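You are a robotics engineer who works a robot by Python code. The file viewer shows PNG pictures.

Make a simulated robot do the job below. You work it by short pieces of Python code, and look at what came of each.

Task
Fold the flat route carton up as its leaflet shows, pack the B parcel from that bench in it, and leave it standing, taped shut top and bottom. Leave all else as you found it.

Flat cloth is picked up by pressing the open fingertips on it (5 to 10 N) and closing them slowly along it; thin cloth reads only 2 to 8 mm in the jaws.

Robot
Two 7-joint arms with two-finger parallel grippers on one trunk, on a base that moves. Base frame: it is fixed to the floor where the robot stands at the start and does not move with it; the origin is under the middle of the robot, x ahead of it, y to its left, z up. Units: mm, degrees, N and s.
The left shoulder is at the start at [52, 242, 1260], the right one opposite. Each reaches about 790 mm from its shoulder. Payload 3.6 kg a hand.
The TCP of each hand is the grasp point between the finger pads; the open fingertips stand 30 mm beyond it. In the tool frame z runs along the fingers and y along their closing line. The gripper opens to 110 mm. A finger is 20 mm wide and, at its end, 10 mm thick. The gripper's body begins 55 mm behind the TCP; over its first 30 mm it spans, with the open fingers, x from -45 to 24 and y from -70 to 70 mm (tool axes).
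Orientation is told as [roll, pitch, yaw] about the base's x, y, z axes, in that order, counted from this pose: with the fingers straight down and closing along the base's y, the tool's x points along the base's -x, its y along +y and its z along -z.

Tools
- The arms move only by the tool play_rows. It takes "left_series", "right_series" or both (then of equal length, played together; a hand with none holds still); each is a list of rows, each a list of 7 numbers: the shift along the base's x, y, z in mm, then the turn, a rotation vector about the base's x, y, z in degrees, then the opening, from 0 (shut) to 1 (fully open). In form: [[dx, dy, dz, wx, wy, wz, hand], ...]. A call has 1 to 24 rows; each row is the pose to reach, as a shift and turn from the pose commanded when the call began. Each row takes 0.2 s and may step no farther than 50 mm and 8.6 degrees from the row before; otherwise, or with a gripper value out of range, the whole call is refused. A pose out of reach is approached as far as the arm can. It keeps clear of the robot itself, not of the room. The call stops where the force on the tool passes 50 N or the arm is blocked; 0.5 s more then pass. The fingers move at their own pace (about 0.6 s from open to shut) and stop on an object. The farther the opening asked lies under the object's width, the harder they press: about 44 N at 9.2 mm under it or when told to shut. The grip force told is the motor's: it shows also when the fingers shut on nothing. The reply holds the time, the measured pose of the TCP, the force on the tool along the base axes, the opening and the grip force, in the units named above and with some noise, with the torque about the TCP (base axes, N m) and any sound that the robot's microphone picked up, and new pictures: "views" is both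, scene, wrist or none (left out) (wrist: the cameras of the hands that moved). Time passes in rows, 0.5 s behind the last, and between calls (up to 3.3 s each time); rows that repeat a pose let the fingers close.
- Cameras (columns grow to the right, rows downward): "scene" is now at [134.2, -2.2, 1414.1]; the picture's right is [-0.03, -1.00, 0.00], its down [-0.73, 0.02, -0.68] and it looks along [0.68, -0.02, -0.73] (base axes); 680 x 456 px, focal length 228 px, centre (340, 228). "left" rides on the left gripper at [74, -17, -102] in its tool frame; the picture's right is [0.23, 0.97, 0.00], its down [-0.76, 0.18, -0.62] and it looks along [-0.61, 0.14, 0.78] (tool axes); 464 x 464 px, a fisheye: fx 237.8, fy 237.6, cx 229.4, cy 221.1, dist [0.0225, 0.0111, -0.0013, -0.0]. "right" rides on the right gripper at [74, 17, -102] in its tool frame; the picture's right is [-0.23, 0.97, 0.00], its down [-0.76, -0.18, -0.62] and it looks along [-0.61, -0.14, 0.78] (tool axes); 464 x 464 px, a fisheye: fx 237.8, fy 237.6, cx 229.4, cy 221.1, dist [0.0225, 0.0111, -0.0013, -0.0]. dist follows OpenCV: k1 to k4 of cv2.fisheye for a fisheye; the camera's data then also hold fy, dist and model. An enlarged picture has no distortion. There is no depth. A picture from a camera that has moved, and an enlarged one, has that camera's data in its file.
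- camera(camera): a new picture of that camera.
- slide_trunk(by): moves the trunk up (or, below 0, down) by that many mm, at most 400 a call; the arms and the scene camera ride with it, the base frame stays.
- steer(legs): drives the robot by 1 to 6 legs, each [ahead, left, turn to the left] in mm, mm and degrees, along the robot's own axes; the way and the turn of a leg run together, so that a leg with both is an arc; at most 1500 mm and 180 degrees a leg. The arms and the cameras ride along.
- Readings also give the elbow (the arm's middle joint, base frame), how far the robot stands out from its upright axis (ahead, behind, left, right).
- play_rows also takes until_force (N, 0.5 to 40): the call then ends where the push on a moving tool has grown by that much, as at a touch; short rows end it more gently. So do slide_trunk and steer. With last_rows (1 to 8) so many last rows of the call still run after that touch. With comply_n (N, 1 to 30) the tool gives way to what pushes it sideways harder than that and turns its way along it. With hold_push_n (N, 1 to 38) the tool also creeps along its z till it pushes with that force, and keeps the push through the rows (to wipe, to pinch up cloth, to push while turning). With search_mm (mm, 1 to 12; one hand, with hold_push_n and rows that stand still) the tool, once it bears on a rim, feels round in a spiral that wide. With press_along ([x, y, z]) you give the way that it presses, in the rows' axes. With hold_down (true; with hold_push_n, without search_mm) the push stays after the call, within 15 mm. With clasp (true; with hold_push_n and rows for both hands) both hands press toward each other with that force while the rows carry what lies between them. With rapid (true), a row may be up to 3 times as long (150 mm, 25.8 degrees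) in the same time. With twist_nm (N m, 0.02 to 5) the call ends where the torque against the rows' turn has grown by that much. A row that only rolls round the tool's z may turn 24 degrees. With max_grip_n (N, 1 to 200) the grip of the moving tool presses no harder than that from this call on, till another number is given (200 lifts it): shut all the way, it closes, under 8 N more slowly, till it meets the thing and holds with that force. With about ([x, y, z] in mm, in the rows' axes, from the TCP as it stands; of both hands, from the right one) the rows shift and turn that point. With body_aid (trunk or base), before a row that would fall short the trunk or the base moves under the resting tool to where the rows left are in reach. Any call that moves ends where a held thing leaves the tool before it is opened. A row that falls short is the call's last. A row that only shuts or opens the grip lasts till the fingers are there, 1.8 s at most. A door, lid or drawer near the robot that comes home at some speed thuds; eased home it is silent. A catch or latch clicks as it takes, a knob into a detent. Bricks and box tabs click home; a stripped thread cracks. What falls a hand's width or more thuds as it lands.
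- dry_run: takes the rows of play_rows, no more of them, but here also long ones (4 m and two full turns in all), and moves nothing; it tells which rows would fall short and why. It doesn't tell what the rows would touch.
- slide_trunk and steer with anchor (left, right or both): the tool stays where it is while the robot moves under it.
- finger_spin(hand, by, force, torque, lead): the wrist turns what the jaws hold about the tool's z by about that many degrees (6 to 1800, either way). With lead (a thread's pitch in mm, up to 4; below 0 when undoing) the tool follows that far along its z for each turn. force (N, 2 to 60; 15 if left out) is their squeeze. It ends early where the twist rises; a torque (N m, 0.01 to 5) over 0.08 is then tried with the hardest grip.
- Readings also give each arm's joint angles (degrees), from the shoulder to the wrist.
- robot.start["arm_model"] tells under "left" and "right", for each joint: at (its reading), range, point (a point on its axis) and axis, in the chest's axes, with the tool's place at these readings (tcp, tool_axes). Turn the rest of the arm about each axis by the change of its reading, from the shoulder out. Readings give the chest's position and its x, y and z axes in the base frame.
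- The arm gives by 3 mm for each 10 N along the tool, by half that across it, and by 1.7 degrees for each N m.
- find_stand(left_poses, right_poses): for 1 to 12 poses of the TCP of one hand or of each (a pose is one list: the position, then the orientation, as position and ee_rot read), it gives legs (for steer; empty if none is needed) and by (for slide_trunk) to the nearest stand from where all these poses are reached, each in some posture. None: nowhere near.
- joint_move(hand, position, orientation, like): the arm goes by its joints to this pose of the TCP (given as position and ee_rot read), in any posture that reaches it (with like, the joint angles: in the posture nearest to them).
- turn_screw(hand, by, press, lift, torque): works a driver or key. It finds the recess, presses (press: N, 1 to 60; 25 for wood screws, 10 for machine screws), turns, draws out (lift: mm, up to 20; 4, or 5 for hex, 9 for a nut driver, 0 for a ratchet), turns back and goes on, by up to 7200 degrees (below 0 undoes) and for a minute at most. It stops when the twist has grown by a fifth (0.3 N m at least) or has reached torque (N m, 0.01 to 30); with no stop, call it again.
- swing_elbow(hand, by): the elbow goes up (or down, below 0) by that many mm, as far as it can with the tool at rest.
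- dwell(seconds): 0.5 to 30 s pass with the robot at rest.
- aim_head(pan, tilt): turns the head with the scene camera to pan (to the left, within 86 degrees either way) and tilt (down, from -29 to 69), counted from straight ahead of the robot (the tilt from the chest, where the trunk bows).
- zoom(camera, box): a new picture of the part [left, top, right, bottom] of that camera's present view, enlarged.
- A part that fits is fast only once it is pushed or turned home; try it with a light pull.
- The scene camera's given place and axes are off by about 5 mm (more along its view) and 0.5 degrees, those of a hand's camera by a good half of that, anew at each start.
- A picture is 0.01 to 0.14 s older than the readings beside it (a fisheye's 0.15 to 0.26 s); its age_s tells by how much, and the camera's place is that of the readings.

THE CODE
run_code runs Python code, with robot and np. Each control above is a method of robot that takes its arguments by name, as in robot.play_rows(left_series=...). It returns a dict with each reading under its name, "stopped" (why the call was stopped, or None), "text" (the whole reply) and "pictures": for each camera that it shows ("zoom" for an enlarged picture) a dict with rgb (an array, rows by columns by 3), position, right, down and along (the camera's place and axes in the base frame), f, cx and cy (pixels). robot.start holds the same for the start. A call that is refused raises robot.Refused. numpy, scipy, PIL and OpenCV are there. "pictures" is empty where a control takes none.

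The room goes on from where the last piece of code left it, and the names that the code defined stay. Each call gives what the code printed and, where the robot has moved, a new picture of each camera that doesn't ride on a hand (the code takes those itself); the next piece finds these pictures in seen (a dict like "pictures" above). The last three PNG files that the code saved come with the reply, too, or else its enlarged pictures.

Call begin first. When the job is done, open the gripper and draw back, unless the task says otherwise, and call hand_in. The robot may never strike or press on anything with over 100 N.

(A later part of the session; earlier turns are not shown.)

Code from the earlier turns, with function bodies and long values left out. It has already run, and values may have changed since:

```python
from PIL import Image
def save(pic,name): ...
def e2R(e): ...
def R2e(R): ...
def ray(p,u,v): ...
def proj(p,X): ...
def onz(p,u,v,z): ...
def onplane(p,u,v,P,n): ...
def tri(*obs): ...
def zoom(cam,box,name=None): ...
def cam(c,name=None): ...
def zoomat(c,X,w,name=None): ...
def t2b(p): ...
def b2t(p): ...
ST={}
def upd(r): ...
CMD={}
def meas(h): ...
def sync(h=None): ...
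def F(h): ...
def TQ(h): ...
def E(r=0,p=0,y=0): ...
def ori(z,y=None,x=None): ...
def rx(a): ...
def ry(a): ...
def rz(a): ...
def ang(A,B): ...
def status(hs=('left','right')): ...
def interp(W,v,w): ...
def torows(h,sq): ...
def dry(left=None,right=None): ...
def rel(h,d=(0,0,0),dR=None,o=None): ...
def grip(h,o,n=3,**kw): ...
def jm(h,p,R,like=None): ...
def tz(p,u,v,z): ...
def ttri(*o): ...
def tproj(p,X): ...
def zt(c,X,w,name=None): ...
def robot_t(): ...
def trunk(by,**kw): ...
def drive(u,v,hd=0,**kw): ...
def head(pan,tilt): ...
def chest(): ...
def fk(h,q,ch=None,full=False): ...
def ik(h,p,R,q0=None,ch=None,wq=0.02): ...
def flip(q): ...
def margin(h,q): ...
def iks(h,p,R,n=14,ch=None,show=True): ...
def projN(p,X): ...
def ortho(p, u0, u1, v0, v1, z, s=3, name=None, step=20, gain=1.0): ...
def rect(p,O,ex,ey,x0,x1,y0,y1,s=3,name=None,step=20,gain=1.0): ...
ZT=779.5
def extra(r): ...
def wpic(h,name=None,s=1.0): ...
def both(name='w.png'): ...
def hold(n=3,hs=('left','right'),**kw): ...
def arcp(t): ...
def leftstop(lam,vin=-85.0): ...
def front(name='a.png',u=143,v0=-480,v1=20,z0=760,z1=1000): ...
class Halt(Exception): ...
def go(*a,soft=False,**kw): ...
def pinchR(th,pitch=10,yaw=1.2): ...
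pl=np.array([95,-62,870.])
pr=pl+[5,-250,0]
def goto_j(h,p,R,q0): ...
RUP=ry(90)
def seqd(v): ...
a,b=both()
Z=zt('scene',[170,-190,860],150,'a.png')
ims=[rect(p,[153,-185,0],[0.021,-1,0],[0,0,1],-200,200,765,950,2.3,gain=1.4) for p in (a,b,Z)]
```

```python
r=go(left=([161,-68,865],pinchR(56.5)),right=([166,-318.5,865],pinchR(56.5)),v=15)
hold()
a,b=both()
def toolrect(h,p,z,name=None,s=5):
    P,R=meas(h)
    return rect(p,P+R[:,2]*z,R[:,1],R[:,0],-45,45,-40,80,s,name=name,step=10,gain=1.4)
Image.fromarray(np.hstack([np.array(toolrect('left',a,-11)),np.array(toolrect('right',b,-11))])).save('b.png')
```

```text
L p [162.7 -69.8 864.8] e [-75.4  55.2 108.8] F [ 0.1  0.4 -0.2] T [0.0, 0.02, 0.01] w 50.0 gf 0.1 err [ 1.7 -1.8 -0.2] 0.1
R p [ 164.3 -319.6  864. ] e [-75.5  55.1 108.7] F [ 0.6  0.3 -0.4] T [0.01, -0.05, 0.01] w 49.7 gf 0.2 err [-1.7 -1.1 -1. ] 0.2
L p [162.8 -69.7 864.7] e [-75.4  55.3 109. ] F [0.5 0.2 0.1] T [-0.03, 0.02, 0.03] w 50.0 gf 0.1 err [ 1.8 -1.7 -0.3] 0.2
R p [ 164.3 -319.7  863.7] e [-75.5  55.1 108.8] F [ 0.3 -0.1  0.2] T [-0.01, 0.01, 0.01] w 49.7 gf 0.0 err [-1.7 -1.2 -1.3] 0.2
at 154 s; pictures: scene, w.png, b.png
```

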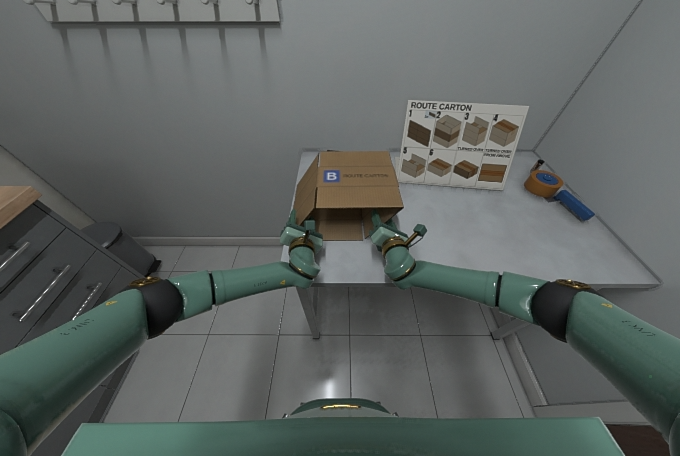

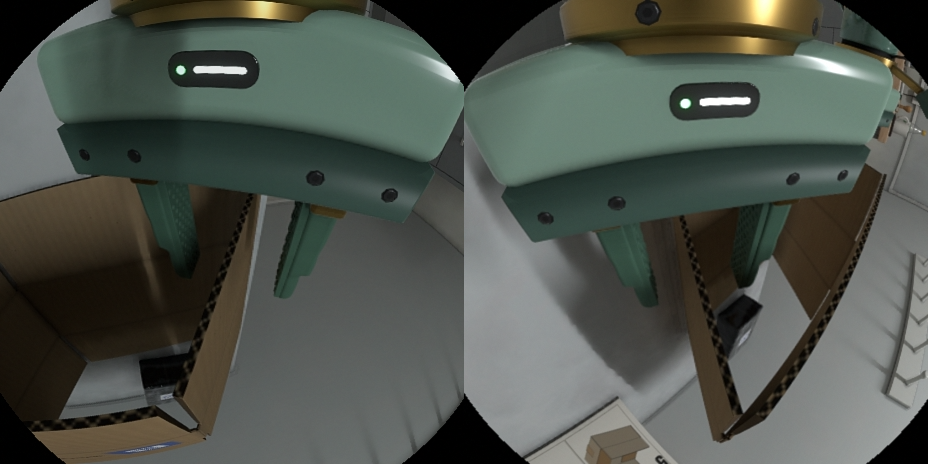

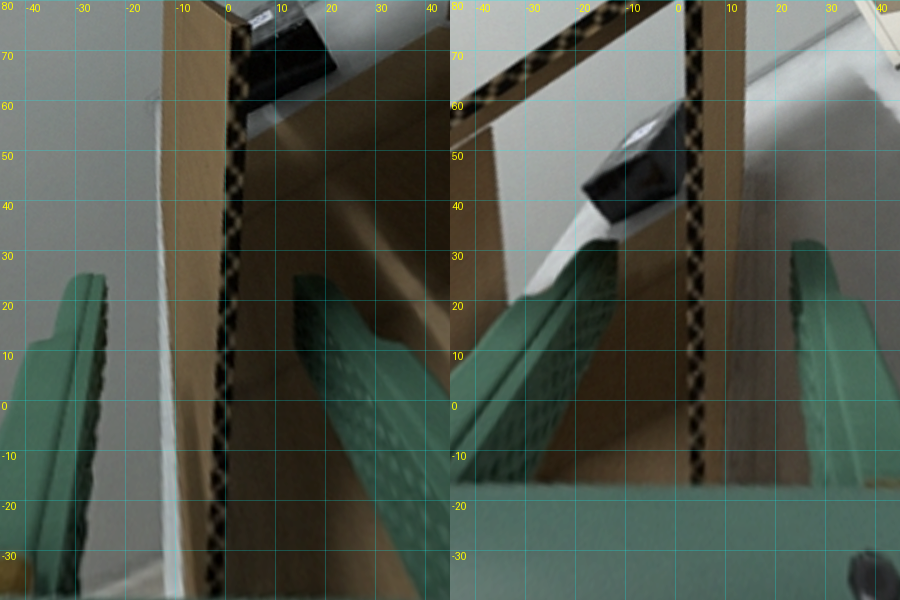

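```python
r=go(right=rel('right',2.5*CMD['right'][1][:,1]))
r=go(left=[(None,None,0.12)],right=[(None,None,0.12)],quiet=True)
r=go(left=[(None,None,0.0)]*3,right=[(None,None,0.0)]*3,max_grip_n=25)
hold()
r=go(left=rel('left',[0,-25,45]),right=rel('right',[0,-25,45]),v=12)
hold()
a,b=both()
```

```text
R p [ 163.2 -321.2  861.9] e [-75.4  55.1 108.8] F [-0.4  0.2 -1. ] T [-0.01, -0.01, 0.01] w 49.7 gf 0.1 err [-2.9 -0.7 -1.7] 0.1
L p [162.8 -69.9 865. ] e [-75.7  55.1 108.8] F [-1.   1.4  1.3] T [0.07, -0.02, 0.06] w 2.8 gf 27.6 err [ 1.8 -1.9 -0. ] 0.3
R p [ 163.3 -321.5  862.4] e [-75.2  55.1 108.7] F [ 0.1 -0.3 -0.1] T [0.01, 0.01, -0.03] w 2.6 gf 26.8 err [-2.7 -0.9 -1.2] 0.3
L p [162.9 -70.  865. ] e [-75.7  55.1 108.8] F [-0.3 -0.4  2.3] T [0.06, -0.02, 0.07] w 2.8 gf 27.0 err [ 1.9 -2.  -0. ] 0.3
R p [ 164.7 -320.9  863.3] e [-75.2  55.1 108.7] F [-0.4 -0.1 -0.4] T [0.02, 0.03, 0.0] w 2.8 gf 27.0 err [-1.3 -0.4 -0.3] 0.3
L p [162.6 -93.9 907.7] e [-75.3  55.1 109.1] F [ 0.2 -0.4 -0.5] T [0.0, 0.1, 0.04] w 2.8 gf 27.5 err [ 1.6 -0.9 -2.3] 0.2
R p [ 166.  -345.7  905.7] e [-75.   55.2 109. ] F [-0.1  0.1 -0.3] T [-0.04, 0.09, 0.07] w 2.8 gf 26.9 err [-0.  -0.1 -2.9] 0.2
L p [162.7 -93.7 907.5] e [-75.2  55.1 109.1] F [0.3 0.1 0.3] T [0.01, 0.09, 0.02] w 2.8 gf 26.9 err [ 1.7 -0.7 -2.5] 0.2
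R p [ 166.  -345.6  905.5] e [-74.9  55.  109. ] F [ 0.1 -0.  -0.7] T [-0.02, 0.08, 0.04] w 2.8 gf 27.2 err [-0.  -0.  -3.1] 0.4
at 160 s; pictures: scene, w.png
```

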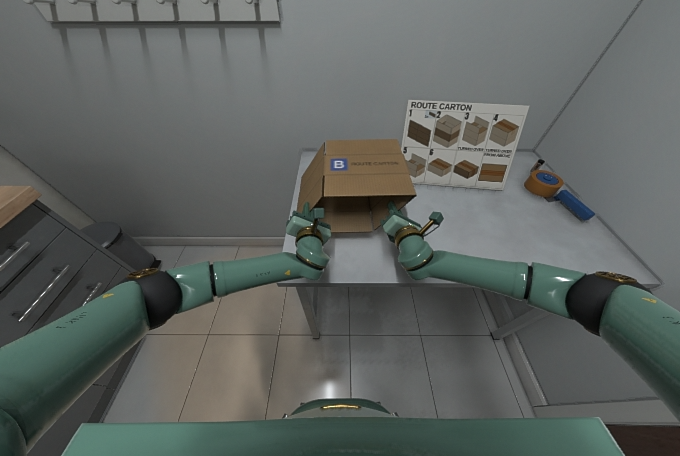

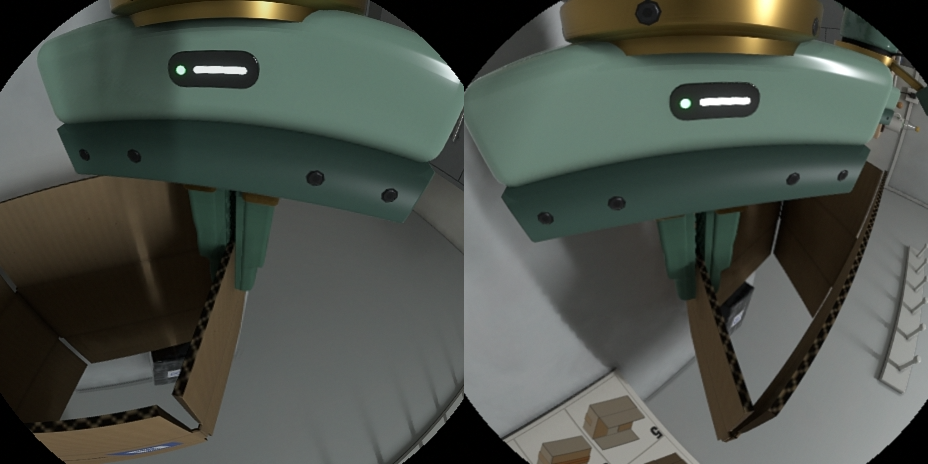

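```python
def tq(n=5):
    T=[];Fs=[]
    for i in range(n):
        upd(robot.dwell(seconds=0.5));T.append([TQ('left'),TQ('right')]);Fs.append([F('left'),F('right')])
    return np.mean(T,0),np.mean(Fs,0)
def shear(th):
    go(left=(None,pinchR(th)),right=(None,pinchR(th)),w=3,quiet=True)
    T,Fs=tq(4);print(th,'Tu',np.round(T[:,0],3).tolist(),'F',Fs[0],Fs[1],'net',round(T[0,0]+T[1,0]+0.125*(Fs[0,2]-Fs[1,2]),3))
go(left=rel('left',[0,0,15]),right=rel('right',[0,0,15]),quiet=True)
for th in [56.5,70,90,105,120,105,90]: shear(th)
status()
zt('scene',[200,-220,920],200,'a.png')
```

```text
56.5 Tu [-0.026, -0.013] F [-0.1 -0.  -0.6] [-0.9  0.1 -0.8] net -0.011
70 Tu [0.007, -0.002] F [-0.2  0.1 -1.2] [-0.1  0.3 -0.4] net -0.095
90 Tu [0.128, -0.015] F [-0.1  0.1 -0.9] [-0.  -0.8 -0.3] net 0.038
105 Tu [0.055, 0.108] F [ 0.1  1.4 -1.5] [ 0.4 -1.7  0.1] net -0.043
120 Tu [0.17, 0.032] F [-0.5  2.7 -1.2] [ 0.5 -2.8 -0.3] net 0.095
105 Tu [0.072, 0.016] F [-0.1 -0.9 -0.7] [ 0.2  0.8 -0.3] net 0.045
90 Tu [0.041, 0.004] F [-0.2  0.2 -0.5] [-0.1 -0.2 -0.3] net 0.02
L p [161.9 -91.5 923.9] e [   0.6   80.2 -178.1] F [1.1 0.3 0.6] T [0.05, -0.08, -0.05] w 2.8 gf 27.2 err [ 0.9  1.5 -1.1] 0.3
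R p [ 165.  -346.9  920.4] e [   0.    80.  -178.9] F [-0.1 -0.1 -0.1] T [0.0, 0.25, -0.01] w 2.8 gf 26.8 err [-1.  -1.3 -3.2] 0.1
at 185 s; pictures: scene, a.png
```

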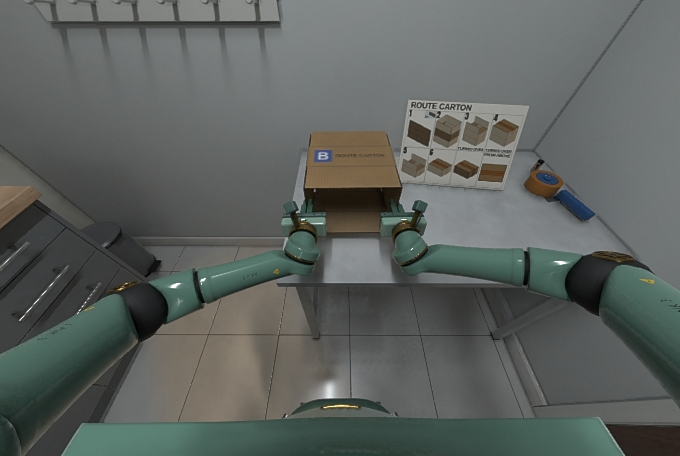

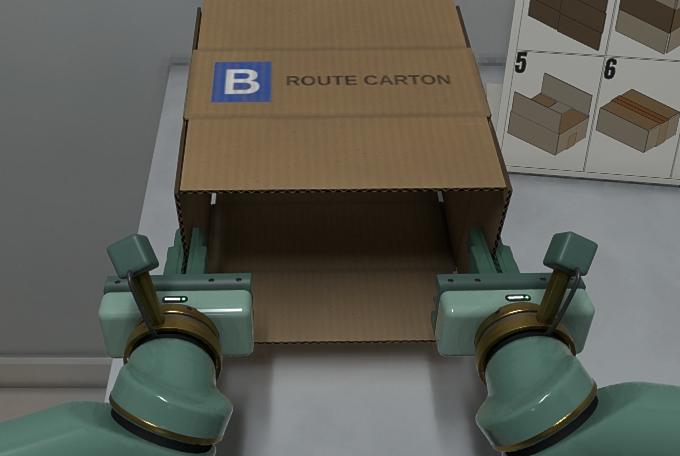

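```python
print(ST['left_joint angles'],ST['right_joint angles'])
for th in [120,132,142,120,105,90,80,90]: shear(th)
status()
```

```text
[49.8, 21.5, -78.3, 85.8, -15.1, -74.5, -63.2] [61.7, 33.7, -95.7, 91.0, -10.7, -73.8, -48.9]
120 Tu [0.074, 0.113] F [-0.3 -0.5 -1. ] [ 0.3  1.1 -0.2] net 0.089
132 Tu [0.12, 0.107] F [-0.3  0.6 -1.3] [ 0.3 -0.9  0.3] net 0.023
142 Tu [0.602, 0.606] F [-0.5 -0.9 -5.4] [-0.   1.1  4.1] net 0.011
120 Tu [0.03, 0.027] F [ 0.4  1.2 -0.7] [ 0.1 -0.8 -0.3] net 0.004
105 Tu [0.011, 0.024] F [-0.4  2.1 -1. ] [ 0.1 -1.9 -0.6] net -0.018
90 Tu [0.021, -0.078] F [ 0.1  0.8 -0.6] [-0.1 -0.7 -0.7] net -0.035
80 Tu [-0.03, -0.091] F [-0.1 -0.4 -0.2] [-0.3 -0.  -1. ] net -0.011
90 Tu [0.024, -0.06] F [-0.1  0.8 -0.6] [-0.  -0.6 -1.3] net 0.052
L p [160.8 -92.9 922.5] e [  -0.5   80.2 -179.2] F [ 0.1  1.2 -0.8] T [0.01, 0.18, 0.05] w 2.8 gf 24.4 err [-0.2  0.1 -2.5] 0.2
R p [ 163.7 -345.1  921.4] e [ -1.4  80.  179.9] F [-0.3 -0.2 -1.8] T [-0.06, 0.02, -0.11] w 2.8 gf 25.6 err [-2.4  0.5 -2.2] 0.3
at 214 s; pictures: scene
```

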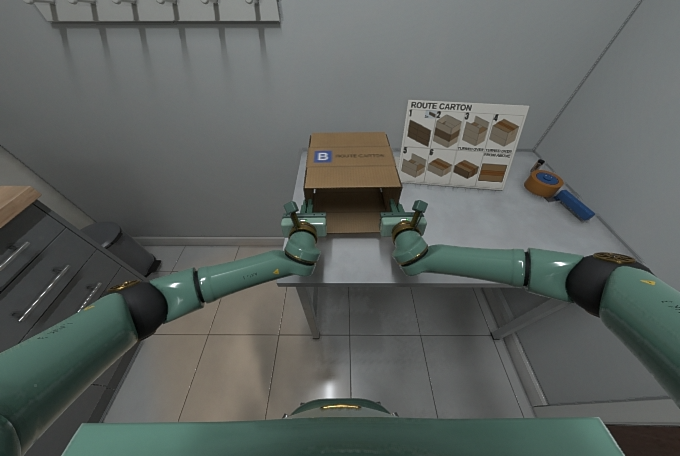

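```python
mid=(CMD['left'][0]+CMD['right'][0])/2;print(mid,CMD['left'][0]-CMD['right'][0])
HL=125.3
def pair(c,Rb,yaw=0):
    d=rz(yaw)@np.array([0,HL,0]);R=rz(yaw)@Rb
    return (np.array(c,float)+d,R),(np.array(c,float)-d,R)
P90=pinchR(90,yaw=0)
def gopair(wps,**kw):
    ps=[pair(*w) for w in wps];return go(left=[p[0] for p in ps],right=[p[1] for p in ps],**kw)
trunk(100)
status()
gopair([([150,-215,1040],P90),([100,-205,1090],ry(30)@P90),([50,-195,1095],ry(60)@P90),([10,-190,1090],ry(90)@P90)],v=25,w=5)
print(ST['left_joint angles'],ST['right_joint angles'])
```

```text
[ 163.5 -219.3  924.3] [ -5.  252.6   1.4]
chest [-421.8 -187.1 1338.8] [-453.0, 311.0]
L p [ 161.1  -92.3 1021.7] e [   0.    80.1 -178.7] F [-0.1  0.5 -0.5] T [-0.01, 0.06, 0.06] w 2.8 gf 24.6 err [0. 0. 0.] 0.0
R p [ 165.  -346.3 1021. ] e [   0.    79.8 -178.9] F [ 0.2 -0.8  0. ] T [-0.01, 0.06, -0.01] w 2.8 gf 25.2 err [0. 0. 0.] 0.0
L p [  10.7  -64.3 1091.1] e [  -0.3   -9.8 -179.8] F [-0.   1.5 -0.2] T [0.21, -0.07, -0.03] w 2.8 gf 24.4 err [0.7 0.4 1.1] 0.4
R p [   9.4 -315.8 1089.4] e [   0.2   -9.6 -179.7] F [-0.5 -2.7 -1.5] T [-0.13, 0.09, 0.06] w 2.8 gf 25.3 err [-0.6 -0.5 -0.6] 0.6
[65.3, 22.9, -61.2, 89.6, 129.8, -144.6, -63.4] [66.4, 26.0, -63.7, 91.7, 128.4, -139.6, -66.4]
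at 220 s; pictures: scene
```

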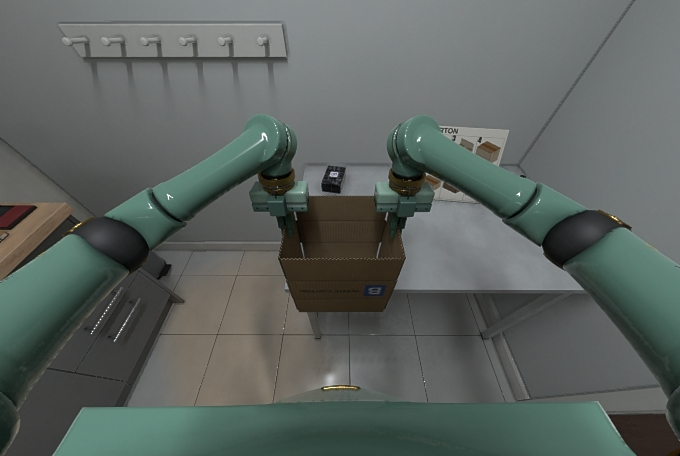

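```python
drive(-255,-330)
status()
HL=126.0
PU=ry(90)@P90
gopair([([205,-330,1075],PU)],v=15)
Z=zt('scene',[200,-330,900],240,'a.png')
gopair([([205,-330,1035],PU)],v=3,until_force=3)
hold()
```

```text
robot (array([-252.9, -329.6]), np.float64(0.7000000000000002)) None
L p [ 193.8 -201.9 1091.7] e [  -0.3   -9.9 -179.5] F [ 0.4  3.5 -0.7] T [0.2, -0.04, 0.05] w 2.8 gf 25.0 err [0. 0. 0.] 0.0
R p [ 193.6 -452.2 1090.6] e [   0.1   -9.5 -179.5] F [-1.1 -2.8 -0.2] T [-0.2, 0.03, 0.04] w 2.8 gf 25.6 err [0. 0. 0.] 0.0
L p [ 208.  -202.7 1075.7] e [  -0.2  -10.1 -179.9] F [ 0.8  0.7 -0.6] T [-0.03, 0.16, 0.07] w 2.8 gf 25.0 err [3.  1.3 0.7] 0.2
R p [ 206.9 -456.9 1076.6] e [  -0.1   -9.7 -179.9] F [-1.2 -0.   0.3] T [0.05, -0.16, 0.06] w 2.8 gf 25.0 err [ 1.9 -0.9  1.6] 0.3
STOP stopped in row 11 (right hand): the force on the tool changed by as much as was asked; the commanded pose now 
L p [ 207.  -202.1 1051.4] e [  -0.3  -10.1 -179.8] F [ 0.2  0.4 -1. ] T [0.01, 0.15, 0.01] w 2.8 gf 25.2 err [0. 0. 0.] 0.0
R p [ 207.7 -456.3 1049.6] e [   0.1   -9.7 -179.8] F [-0.3 -0.8 -0.5] T [0.03, -0.2, 0.07] w 2.8 gf 25.3 err [0. 0. 0.] 0.0
L p [ 207.5 -202.3 1051.8] e [  -0.3  -10.1 -179.9] F [ 0.1  0.2 -0.8] T [0.05, 0.16, 0.03] w 2.8 gf 25.0 err [ 0.5 -0.2  0.4] 0.1
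R p [ 205.5 -455.7 1050.8] e [   0.1   -9.7 -179.9] F [-0.2 -0.9 -0.5] T [0.0, -0.2, 0.04] w 2.8 gf 25.6 err [-2.2  0.6  1.2] 0.1
at 229 s; pictures: scene, a.png
```

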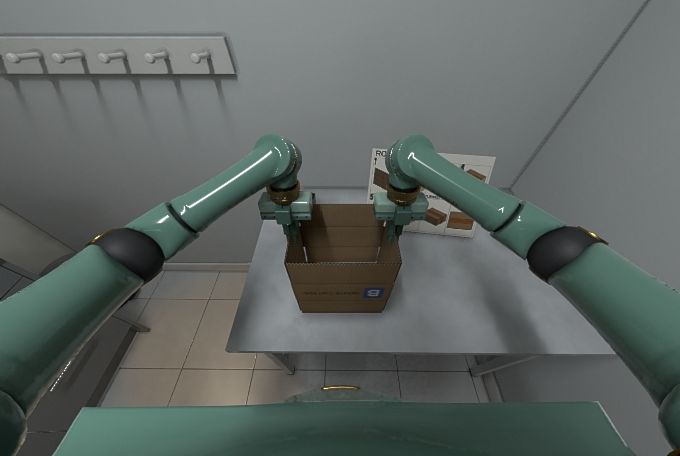

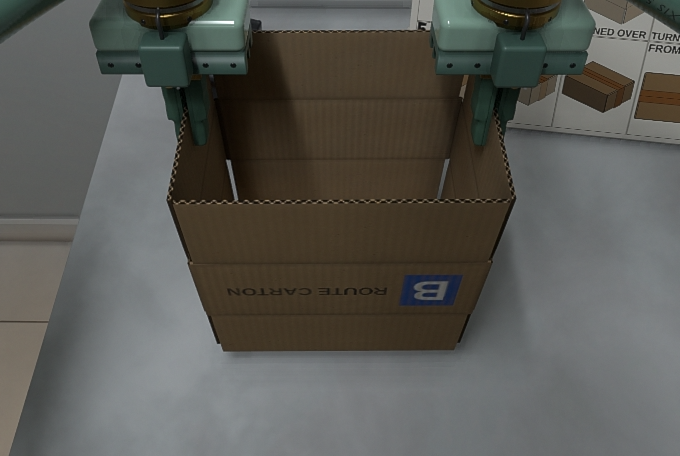

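```python
r=go(left=[(None,None,0.35)]*3,right=[(None,None,0.35)]*3,max_grip_n=200)
r=go(left=rel('left',[8,0,65]),right=rel('right',[8,0,65]),v=20)
trunk(70)
Z=zt('scene',[200,-330,950],220,'a.png')
ortho(Z,60,360,-500,-160,1060,2.5,'b.png',gain=1.4)
```

```text
L p [ 207.2 -203.  1049.9] e [  -0.3  -10.1 -179.9] F [ 0.6  0.2 -0.1] T [-0.01, -0.02, 0.01] w 38.8 gf 0.1 err [ 0.2 -0.8 -1.5] 0.1
R p [ 205.  -455.9 1050.3] e [   0.1   -9.7 -179.9] F [-0.5  0.1  0.4] T [0.02, 0.02, 0.02] w 38.9 gf 0.1 err [-2.8  0.5  0.7] 0.1
L p [ 213.8 -204.  1116. ] e [  -0.3  -10.1 -179.9] F [0.3 0.7 0. ] T [0.02, 0.03, 0.01] w 38.8 gf 0.2 err [-1.2 -1.8 -0.4] 0.1
R p [ 214.6 -457.6 1114.9] e [   0.1   -9.7 -179.9] F [-0.2 -0.1  0.4] T [-0.01, -0.01, 0.02] w 38.9 gf 0.0 err [-1.1 -1.3  0.3] 0.1
chest [-246.8 -325.5 1409.6] [-522.0, 241.0]
at 232 s; pictures: scene, a.png, b.png
```

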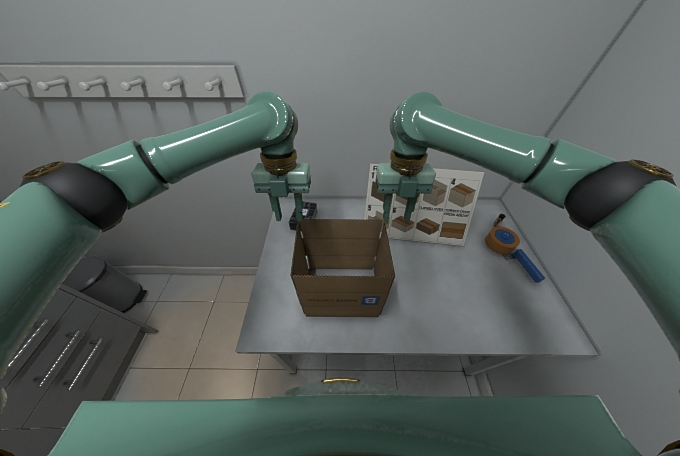

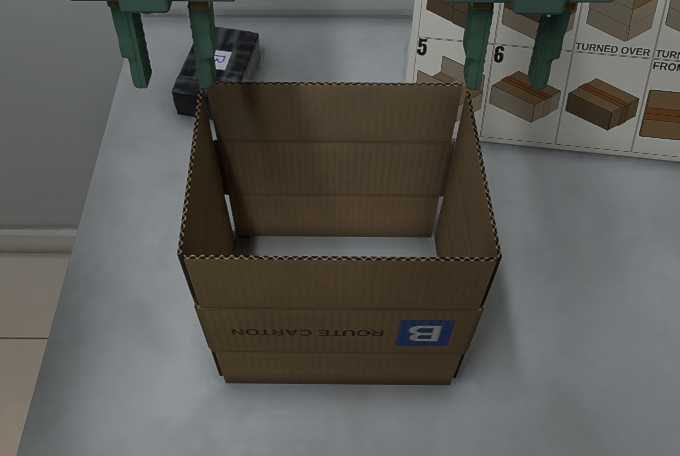

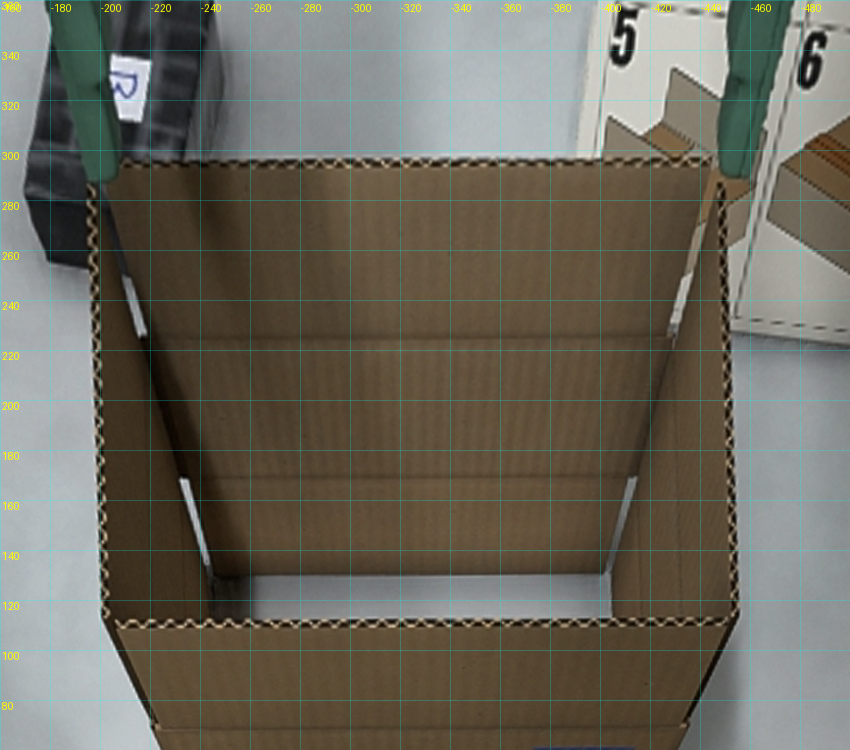

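```python
print(tz(Z,225,383,ZT),tz(Z,451,384,ZT),tz(Z,237,237,ZT),tz(Z,433,236,ZT))
rect(Z,[293,0,0],[0,-1,0],[0,0,1],180,470,770,1080,2.5,'a.png',step=10,gain=1.6)
rect(Z,[113,0,0],[0,-1,0],[0,0,1],180,470,770,1080,2.5,'b.png',step=10,gain=1.6)
```

```text
[ 108.  -206.8  779.5] [ 110.  -452.3  779.5] [ 287.7 -202.2  779.5] [ 292.2 -447.4  779.5]
at 232 s; pictures: a.png, b.png
```

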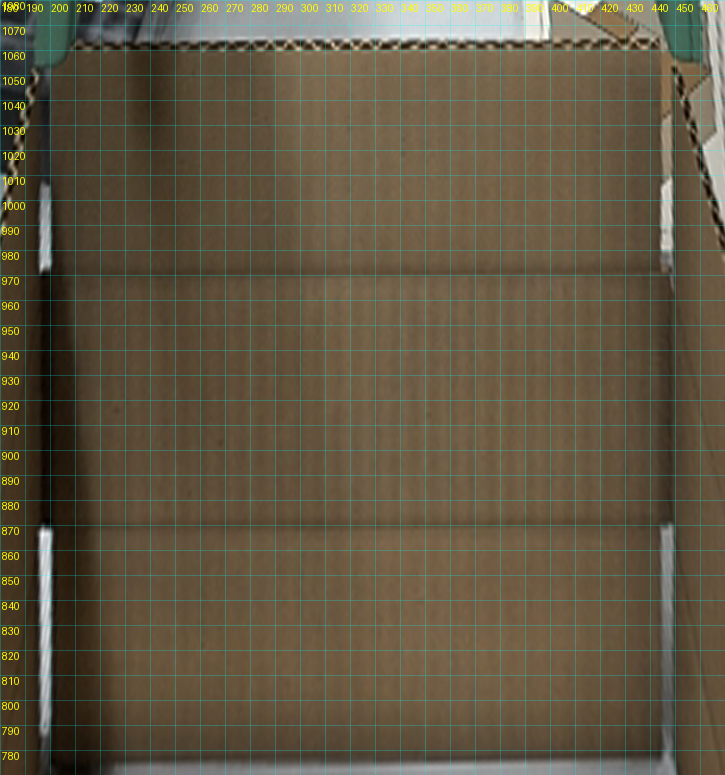

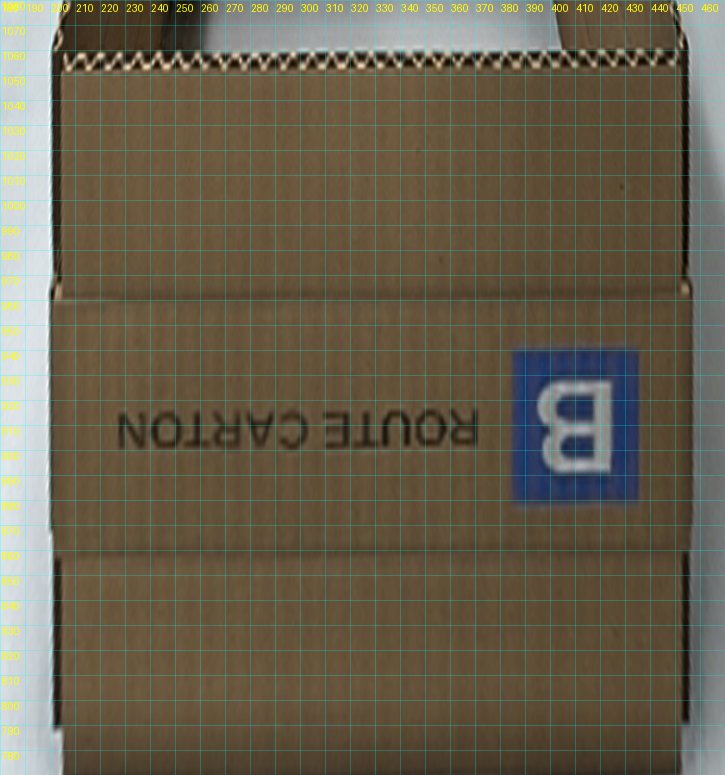

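```python
def tipw(hinge,inw,beta,R,r=66,off=13.5):
    b=np.radians(beta);inw=np.array(inw,float);up=np.array([0,0,1.])
    c=np.array(hinge,float)+r*(np.sin(b)*inw+np.cos(b)*up)+off*(-np.cos(b)*inw+np.sin(b)*up)
    return (c-20*R[:,2],R)
RLs=rx(-15)@E(0,0,-90);RRs=rx(15)@E(0,0,90)
hL=[201,-200,969];hR=[203,-451,969]
l=tipw(hL,[0,-1,0],-12,RLs);rr=tipw(hR,[0,1,0],-12,RRs);print(l[0],rr[0])
go(left=[([205,-165,1160],E(0,0,-135),0),(l[0]+[0,10,70],RLs,0)],right=[([205,-490,1160],E(0,0,135),0),(rr[0]+[0,-10,70],RRs,0)])
go(left=l,right=rr,v=20)
print(ST['left_joint angles'],ST['right_joint angles'])
for bs in [(0,15,30,45),(60,75,90)]:
    go(left=[tipw(hL,[0,-1,0],b,RLs) for b in bs],right=[tipw(hR,[0,1,0],b,RRs) for b in bs],v=7)
Z=zt('scene',[200,-330,950],220,'a.png');a,b=both()
```

```text
[ 201.  -167.9 1050.1] [ 203.  -483.1 1050.1]
L p [ 198.8 -157.8 1119.6] e [  0.2 -14.6 -90. ] F [ 0.2 -0.4  0.2] T [0.02, 0.04, 0.0] w 0.0 gf 34.0 err [-2.2  0.1 -0.5] 0.4
R p [ 201.9 -494.4 1119. ] e [  0.2 -15.2  89.7] F [ 0.3 -0.3  0.3] T [-0.01, -0.02, -0.03] w 0.0 gf 34.1 err [-1.1 -1.3 -1.1] 0.4
L p [ 197.4 -168.4 1050.6] e [  0.2 -14.6 -90.1] F [ 0.3 -0.4 -0.4] T [-0.03, -0.02, 0.02] w 0.0 gf 34.6 err [-3.6 -0.5  0.5] 0.4
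R p [ 201.5 -484.3 1050. ] e [  0.1 -15.1  90. ] F [ 0.   0.8 -0.3] T [0.0, 0.0, -0.04] w 0.0 gf 34.4 err [-1.5 -1.2 -0.1] 0.1
[64.0, 38.0, -82.7, 90.8, 101.1, -82.0, -16.3] [64.0, 39.5, -82.9, 90.9, 101.8, -80.7, -17.1]
L p [ 198.9 -230.7 1044.2] e [  0.2 -14.6 -90. ] F [0.2 4.6 1.6] T [0.08, -0.03, -0.03] w 0.0 gf 34.7 err [-2.1  1.2 -0.3] 0.4
R p [ 202.8 -421.8 1047.6] e [  0.  -14.9  89.9] F [ 0.8 -3.7  2.4] T [-0.05, -0.0, -0.02] w 0.0 gf 33.7 err [-0.2 -2.7  3.1] 0.1
L p [ 200.  -260.1 1005. ] e [  0.2 -14.7 -90. ] F [-1.4  3.   3.3] T [0.09, 0.05, 0.02] w 0.0 gf 33.6 err [-1.   0.7  3.2] 0.4
R p [ 202.1 -389.5 1005.1] e [ -0.1 -15.   89.9] F [ 1.2 -1.7  3.6] T [-0.06, -0.05, 0.0] w 0.0 gf 33.8 err [-0.9  0.7  3.3] 0.2
at 242 s; pictures: scene, a.png, w.png
```

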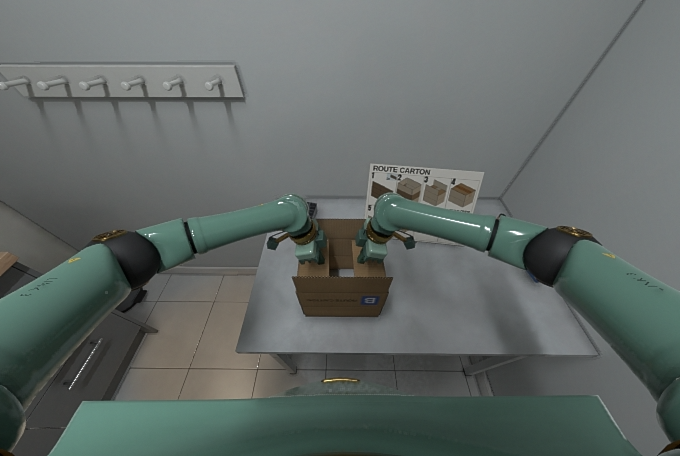

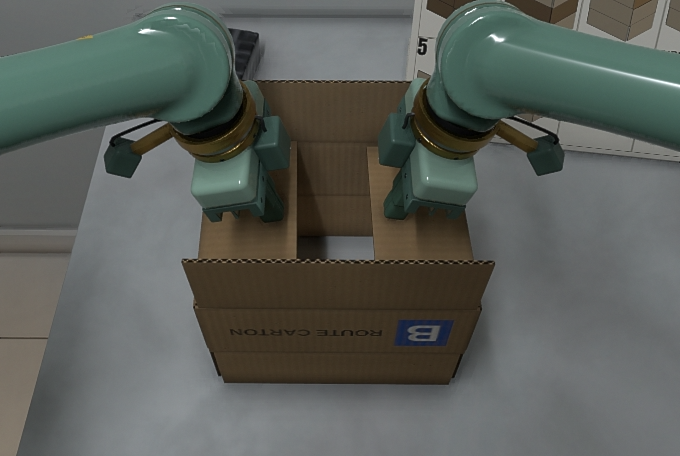

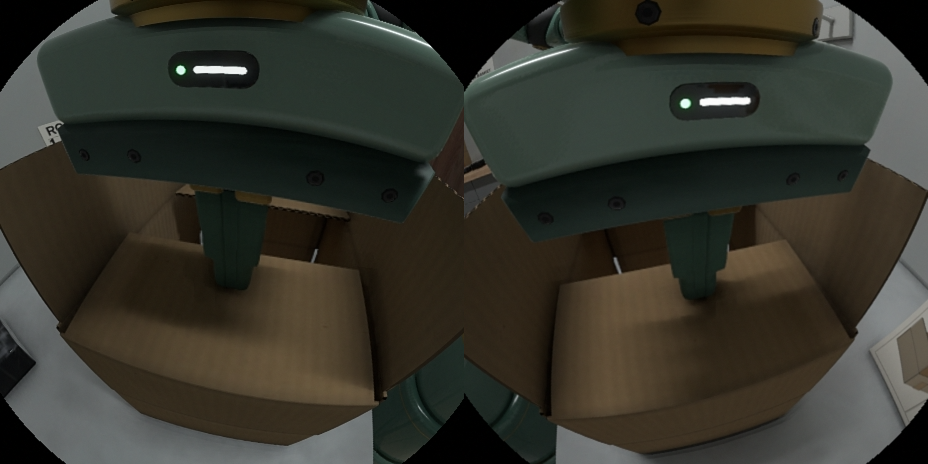

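```python
for b in [102,112,120,127]:
    go(left=tipw(hL,[0,-1,0],b,RLs),right=tipw(hR,[0,1,0],b,RRs),v=5)
    if max(np.linalg.norm(F('left')),np.linalg.norm(F('right')))>11: break
a,b=both()
go(left=[tipw(hL,[0,-1,0],b,RLs) for b in (110,90,70)],right=[tipw(hR,[0,1,0],b,RRs) for b in (110,90,70)],v=10)
go(left=([201,-190,1130],RLs),right=([203,-460,1130],RRs))
Z=zt('scene',[200,-330,950],220,'a.png');a,b=both('w2.png')
```

```text
L p [ 200.1 -262.2  988.4] e [  0.3 -14.7 -90.1] F [0.3 0.4 3.5] T [0.01, -0.0, -0.01] w 0.0 gf 33.8 err [-0.9  0.   0.6] 0.4
R p [ 202.3 -388.8  990.3] e [  0.  -15.1  89.9] F [ 0.3 -1.4  2.7] T [-0.05, -0.04, -0.03] w 0.0 gf 34.1 err [-0.7 -0.   2.5] 0.1
L p [ 200.6 -261.4  979.5] e [  0.3 -14.8 -90. ] F [-1.1 -0.3  3.7] T [0.03, 0.04, 0.02] w 0.0 gf 34.0 err [-0.4 -0.3  3.4] 0.4
R p [ 200.4 -389.7  978.6] e [ -0.1 -15.1  90. ] F [0.4 0.3 3.9] T [-0.0, -0.02, 0.01] w 0.0 gf 34.3 err [-2.6  0.2  2.5] 0.1
L p [ 200.8 -259.7  969.6] e [  0.3 -14.8 -90. ] F [0.7 0.3 3.4] T [-0.01, 0.03, 0.02] w 0.0 gf 34.8 err [-0.2 -1.   2.6] 0.4
R p [ 203.2 -391.7  968.6] e [ -0.1 -15.1  89.9] F [-1.  -0.2  3.2] T [-0.02, -0.01, -0.02] w 0.0 gf 33.9 err [0.2 0.6 1.6] 0.2
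L p [ 198.9 -257.7  961.4] e [  0.4 -15.  -89.9] F [ 0.1 -1.8  3.1] T [-0.05, -0.0, 0.03] w 0.0 gf 34.3 err [-2.1 -2.   2. ] 0.4
R p [ 201.2 -395.1  960.9] e [ -0.1 -15.5  89.9] F [-0.1  1.5  2.6] T [0.07, 0.01, -0.04] w 0.0 gf 33.9 err [-1.8  0.2  1.5] 0.5
L p [ 197.9 -253.5 1023.7] e [  0.3 -14.8 -90. ] F [0.3 0.6 0.5] T [-0.02, 0.0, 0.04] w 0.0 gf 35.0 err [-3.1 -1.3  0.1] 0.4
R p [ 201.8 -400.7 1024. ] e [  0.1 -15.1  89.9] F [-0.1 -0.8  0.3] T [0.01, 0.02, -0.03] w 0.0 gf 34.3 err [-1.2 -1.9  0.4] 0.2
L p [ 199.7 -193.1 1129.9] e [  0.3 -14.8 -90. ] F [-0.3 -0.1  0. ] T [-0.0, -0.02, 0.02] w 0.0 gf 34.1 err [-1.3 -3.1 -0.1] 0.4
R p [ 200.3 -460.6 1130.6] e [  0.  -15.2  89.9] F [-0.4 -0.8  0.8] T [0.02, -0.0, -0.02] w 0.0 gf 34.1 err [-2.7 -0.6  0.6] 0.2
at 249 s; pictures: scene, w.png, a.png, w2.png
```

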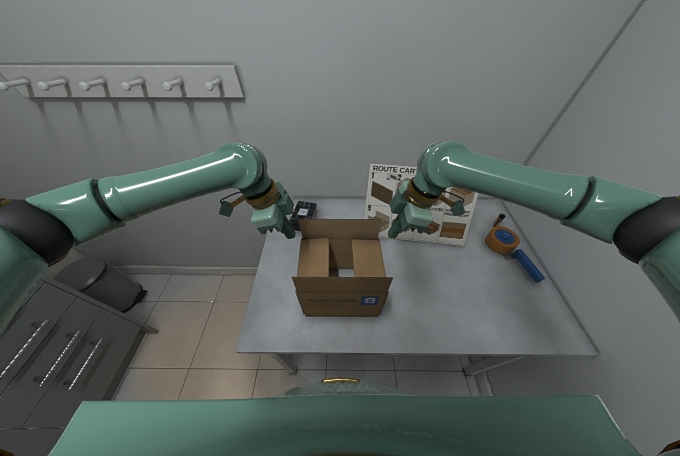

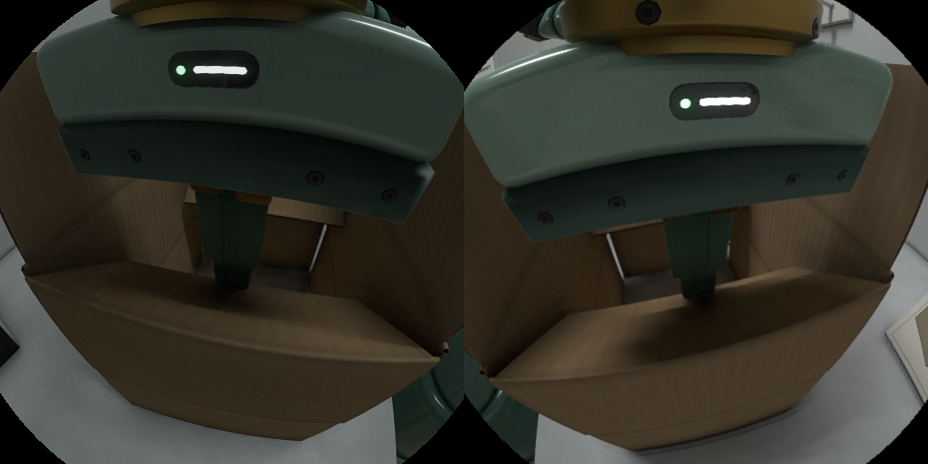

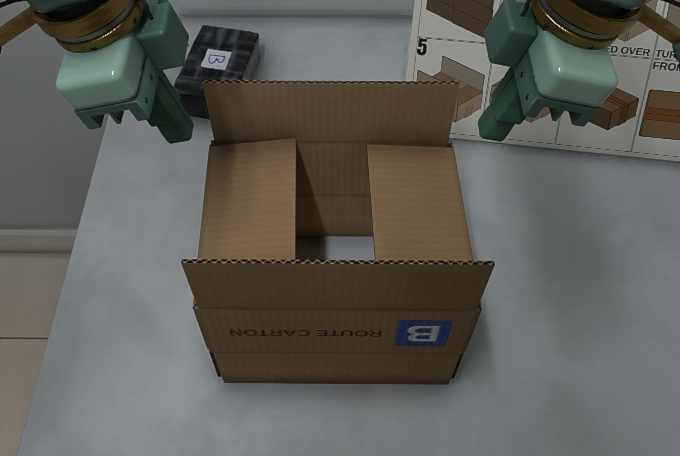

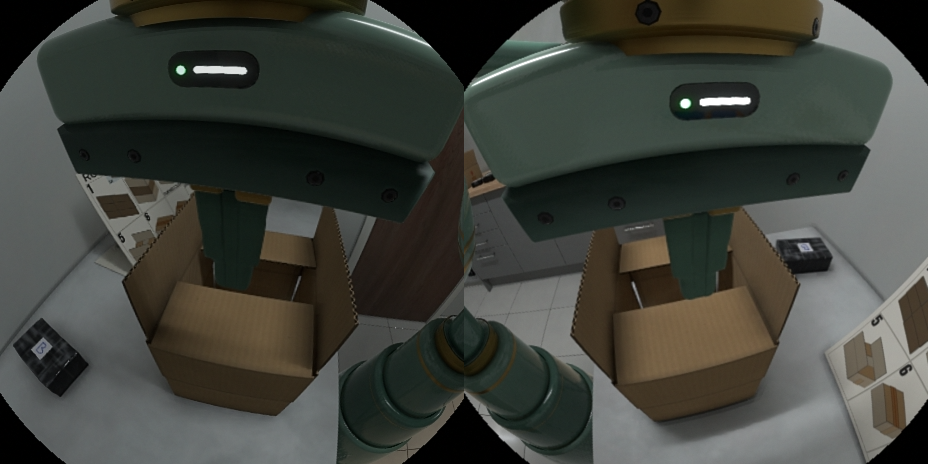

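```python
ortho(Z,60,360,-500,-160,1064,2.5,'b.png',gain=1.4)
A=tz(Z,203,82,1064);B=tz(Z,458,82,1064);C=tz(Z,182,261,1064);D=tz(Z,494,262,1064);print(A,B,C,D)
ufar=(A[0]+B[0])/2;unear=(C[0]+D[0])/2
go(left=([ufar,-275,1120],E(0,0,-90),0.4),right=([unear,-375,1120],E(0,0,90),0.4))
print(ST['left_joint angles'],ST['right_joint angles'])
go(left=([ufar,-275,1062],E(0,0,-90),0.4),right=([unear,-375,1062],E(0,0,90),0.4),v=15)
a,b=both()
Image.fromarray(np.hstack([np.array(toolrect('left',a,-2)),np.array(toolrect('right',b,-2))])).save('b.png')
```

```text
[ 291.3 -198.7 1064. ] [ 294.3 -440.1 1064. ] [ 104.  -206.6 1064. ] [ 106.2 -448.4 1064. ]
L p [ 290.2 -278.2 1120.2] e [ -0.1   0.1 -90.1] F [ 0.8  0.3 -0.4] T [-0.02, -0.02, -0.01] w 44.6 gf 0.0 err [-2.6 -3.2  0.2] 0.2
R p [ 106.  -376.4 1118.2] e [ 0.  -0.2 89.7] F [-0.1  0.2  0.2] T [0.01, 0.02, 0.0] w 43.5 gf 0.1 err [ 0.9 -1.4 -1.8] 0.4
[79.2, 4.0, -87.5, 51.8, 110.8, -101.3, -11.4] [80.3, 23.4, -96.6, 109.4, 107.5, -99.8, 29.0]
L p [ 290.7 -277.6 1061.2] e [  0.    0.1 -90.1] F [-0.9 -0.5  0.8] T [-0.03, 0.01, -0.01] w 44.6 gf 0.0 err [-2.1 -2.6 -0.8] 0.1
R p [ 104.9 -373.  1061.6] e [ 0.1 -0.3 89.8] F [-0.4 -0.2 -0.3] T [-0.0, -0.02, 0.02] w 43.5 gf 0.1 err [-0.2  2.  -0.4] 0.4
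at 252 s; pictures: scene, w.png, b.png
```

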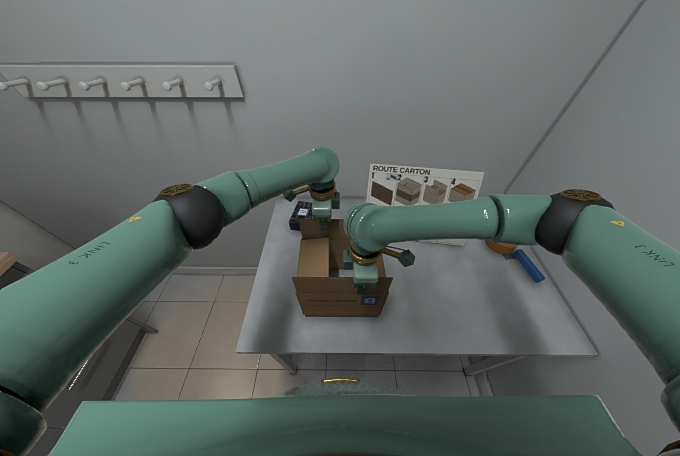

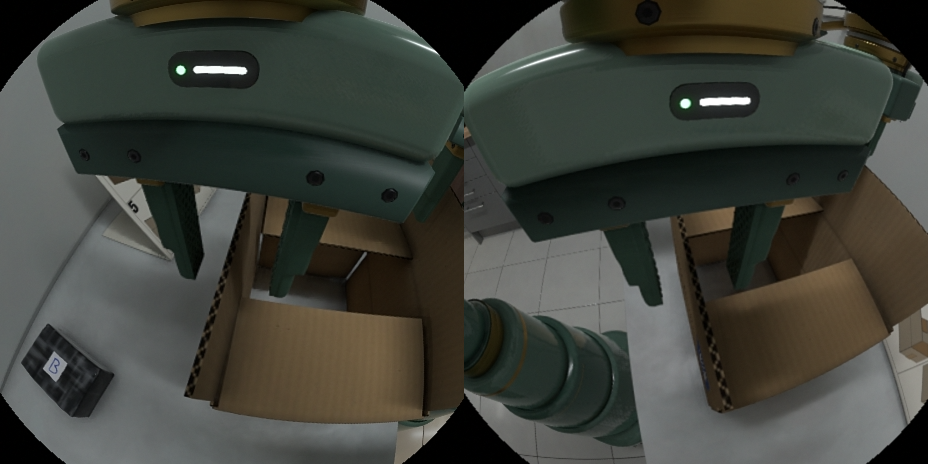

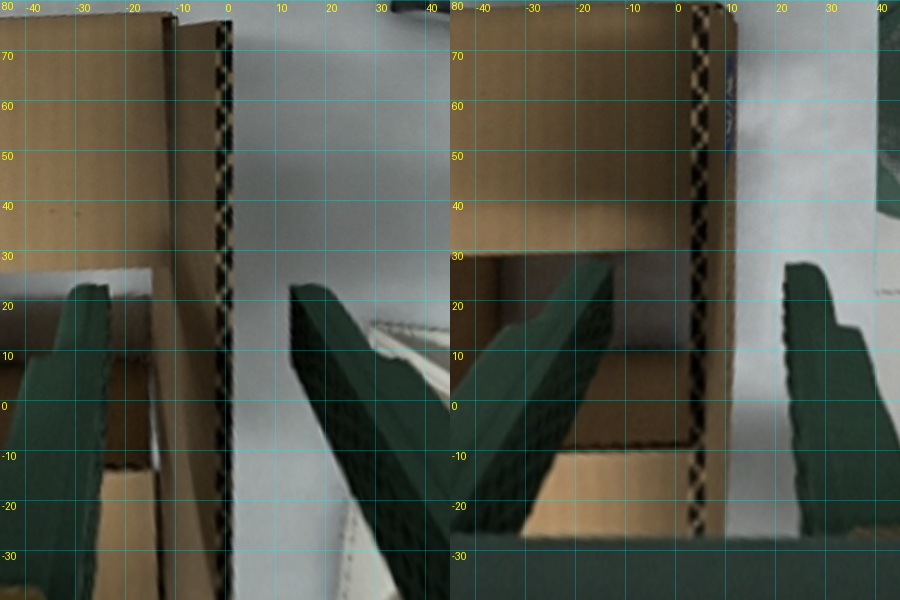

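```python
go(left=rel('left',[-2.5,0,0],o=0.15),right=rel('right',[0,0,0],o=0.15),quiet=True)
go(left=[(None,None,0.0)]*3,right=[(None,None,0.0)]*3,max_grip_n=20)
def rigid(hs,c,steps):
    # steps: list of (shift, Rot) about the point c
    c=np.array(c,float)
    return {h:[(c+np.array(d,float)+Q@(CMD[h][0]-c),Q@CMD[h][1]) for d,Q in steps] for h in hs}
c0=(CMD['left'][0]+CMD['right'][0])/2;print(c0)
W=rigid(['left','right'],c0,[([0,0,12],np.eye(3))]+[(np.array([222-c0[0],-325-c0[1],0])*k/9+[0,0,12],rz(89.3*k/9)) for k in range(1,10)])
dry(**W)
go(**W,v=20,w=5)
go(left=rel('left',[0,0,-20]),right=rel('right',[0,0,-20]),v=2.5,until_force=2.5)
Z=zt('scene',[220,-325,950],260,'a.png')
```

```text
L p [ 287.9 -275.4 1061.3] e [  0.1   0.1 -90.1] F [ 1.9 -0.2  2.7] T [-0.02, -0.11, -0.04] w 2.8 gf 23.1 err [-2.4 -0.4 -0.7] 0.2
R p [ 105.  -373.4 1062.1] e [ 0.3 -0.3 89.8] F [-1.   0.5 -0.6] T [0.03, 0.08, 0.03] w 2.7 gf 23.3 err [-0.1  1.6  0.1] 0.5
[ 197.7 -325.  1062. ]
every row is in reach
L p [ 169.8 -232.5 1074. ] e [-0.2 -0.1 -0.5] F [ 2.  -1.7 -1.8] T [-0.19, -0.11, 0.07] w 2.9 gf 23.2 err [-3.3 -0.7 -0. ] 0.3
R p [ 270.2 -419.2 1073.8] e [ -0.6  -0.5 179.6] F [-1.6  2.2 -0.1] T [0.17, 0.1, 0.11] w 3.1 gf 23.4 err [-0.7 -1.  -0.2] 0.8
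STOP stopped in row 6 (right hand): the force on the tool changed by as much as was asked; the commanded pose now l
L p [ 171.  -234.  1061.8] e [ 0.1 -0.  -0.5] F [ 1.1 -1.7 -1.7] T [0.01, -0.01, 0.06] w 2.9 gf 23.1 err [0. 0. 0.] 0.0
R p [ 270.4 -417.5 1061.1] e [ -0.3  -0.5 179.5] F [-1.2 -0.   1.7] T [0.04, -0.01, 0.08] w 3.1 gf 22.5 err [0. 0. 0.] 0.0
at 261 s; pictures: scene, a.png
```

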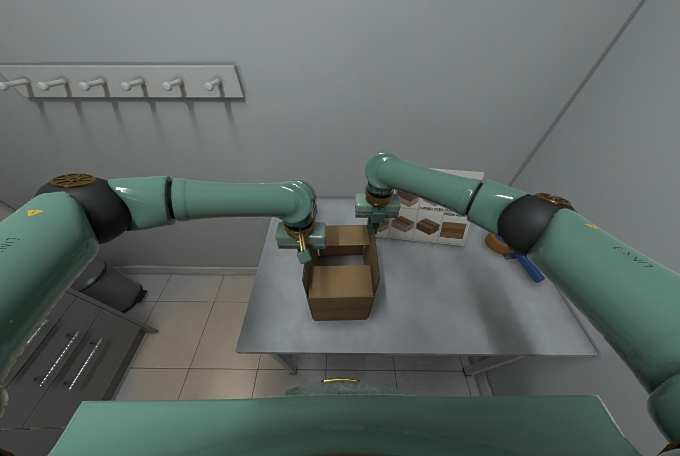

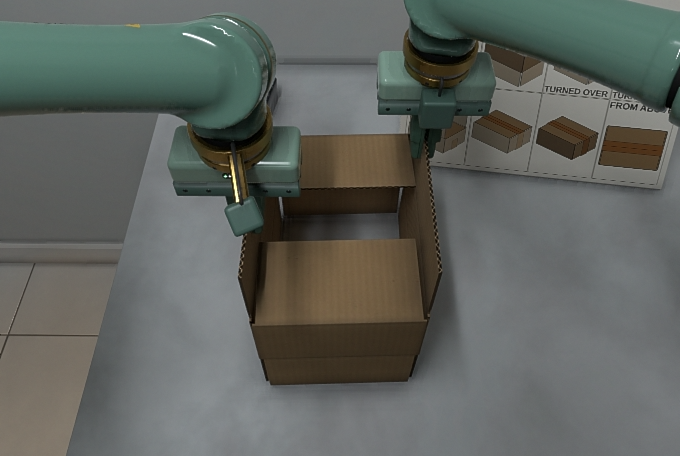

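```python
go(left=[(None,None,0.4)]*3,right=[(None,None,0.4)]*3,max_grip_n=200,quiet=True)
go(left=rel('left',[0,0,60]),right=rel('right',[0,0,60]),v=20,quiet=True)
RLs=rx(-28)@E(0,0,-90);RRs=rx(28)@E(0,0,90)
go(left=([220,-180,1130],RLs,0.55),right=([220,-470,1130],RRs,0.55))
Z=zt('scene',[220,-325,950],260,'a.png')
ortho(Z,60,400,-470,-180,972,2.5,'b.png',gain=1.4)
```

```text
L p [ 220.5 -179.5 1129.3] e [  0.2 -27.7 -90.3] F [ 0.5 -0.3  0.5] T [0.01, 0.05, 0.02] w 61.2 gf 0.1 err [ 0.5  0.5 -0.7] 0.4
R p [ 217.3 -472.3 1130.9] e [  0.6 -27.7  89.4] F [ 1.3 -0.1 -0.6] T [0.01, -0.0, 0.03] w 60.6 gf 0.1 err [-2.7 -2.3  0.9] 0.7
at 267 s; pictures: scene, a.png, b.png
```

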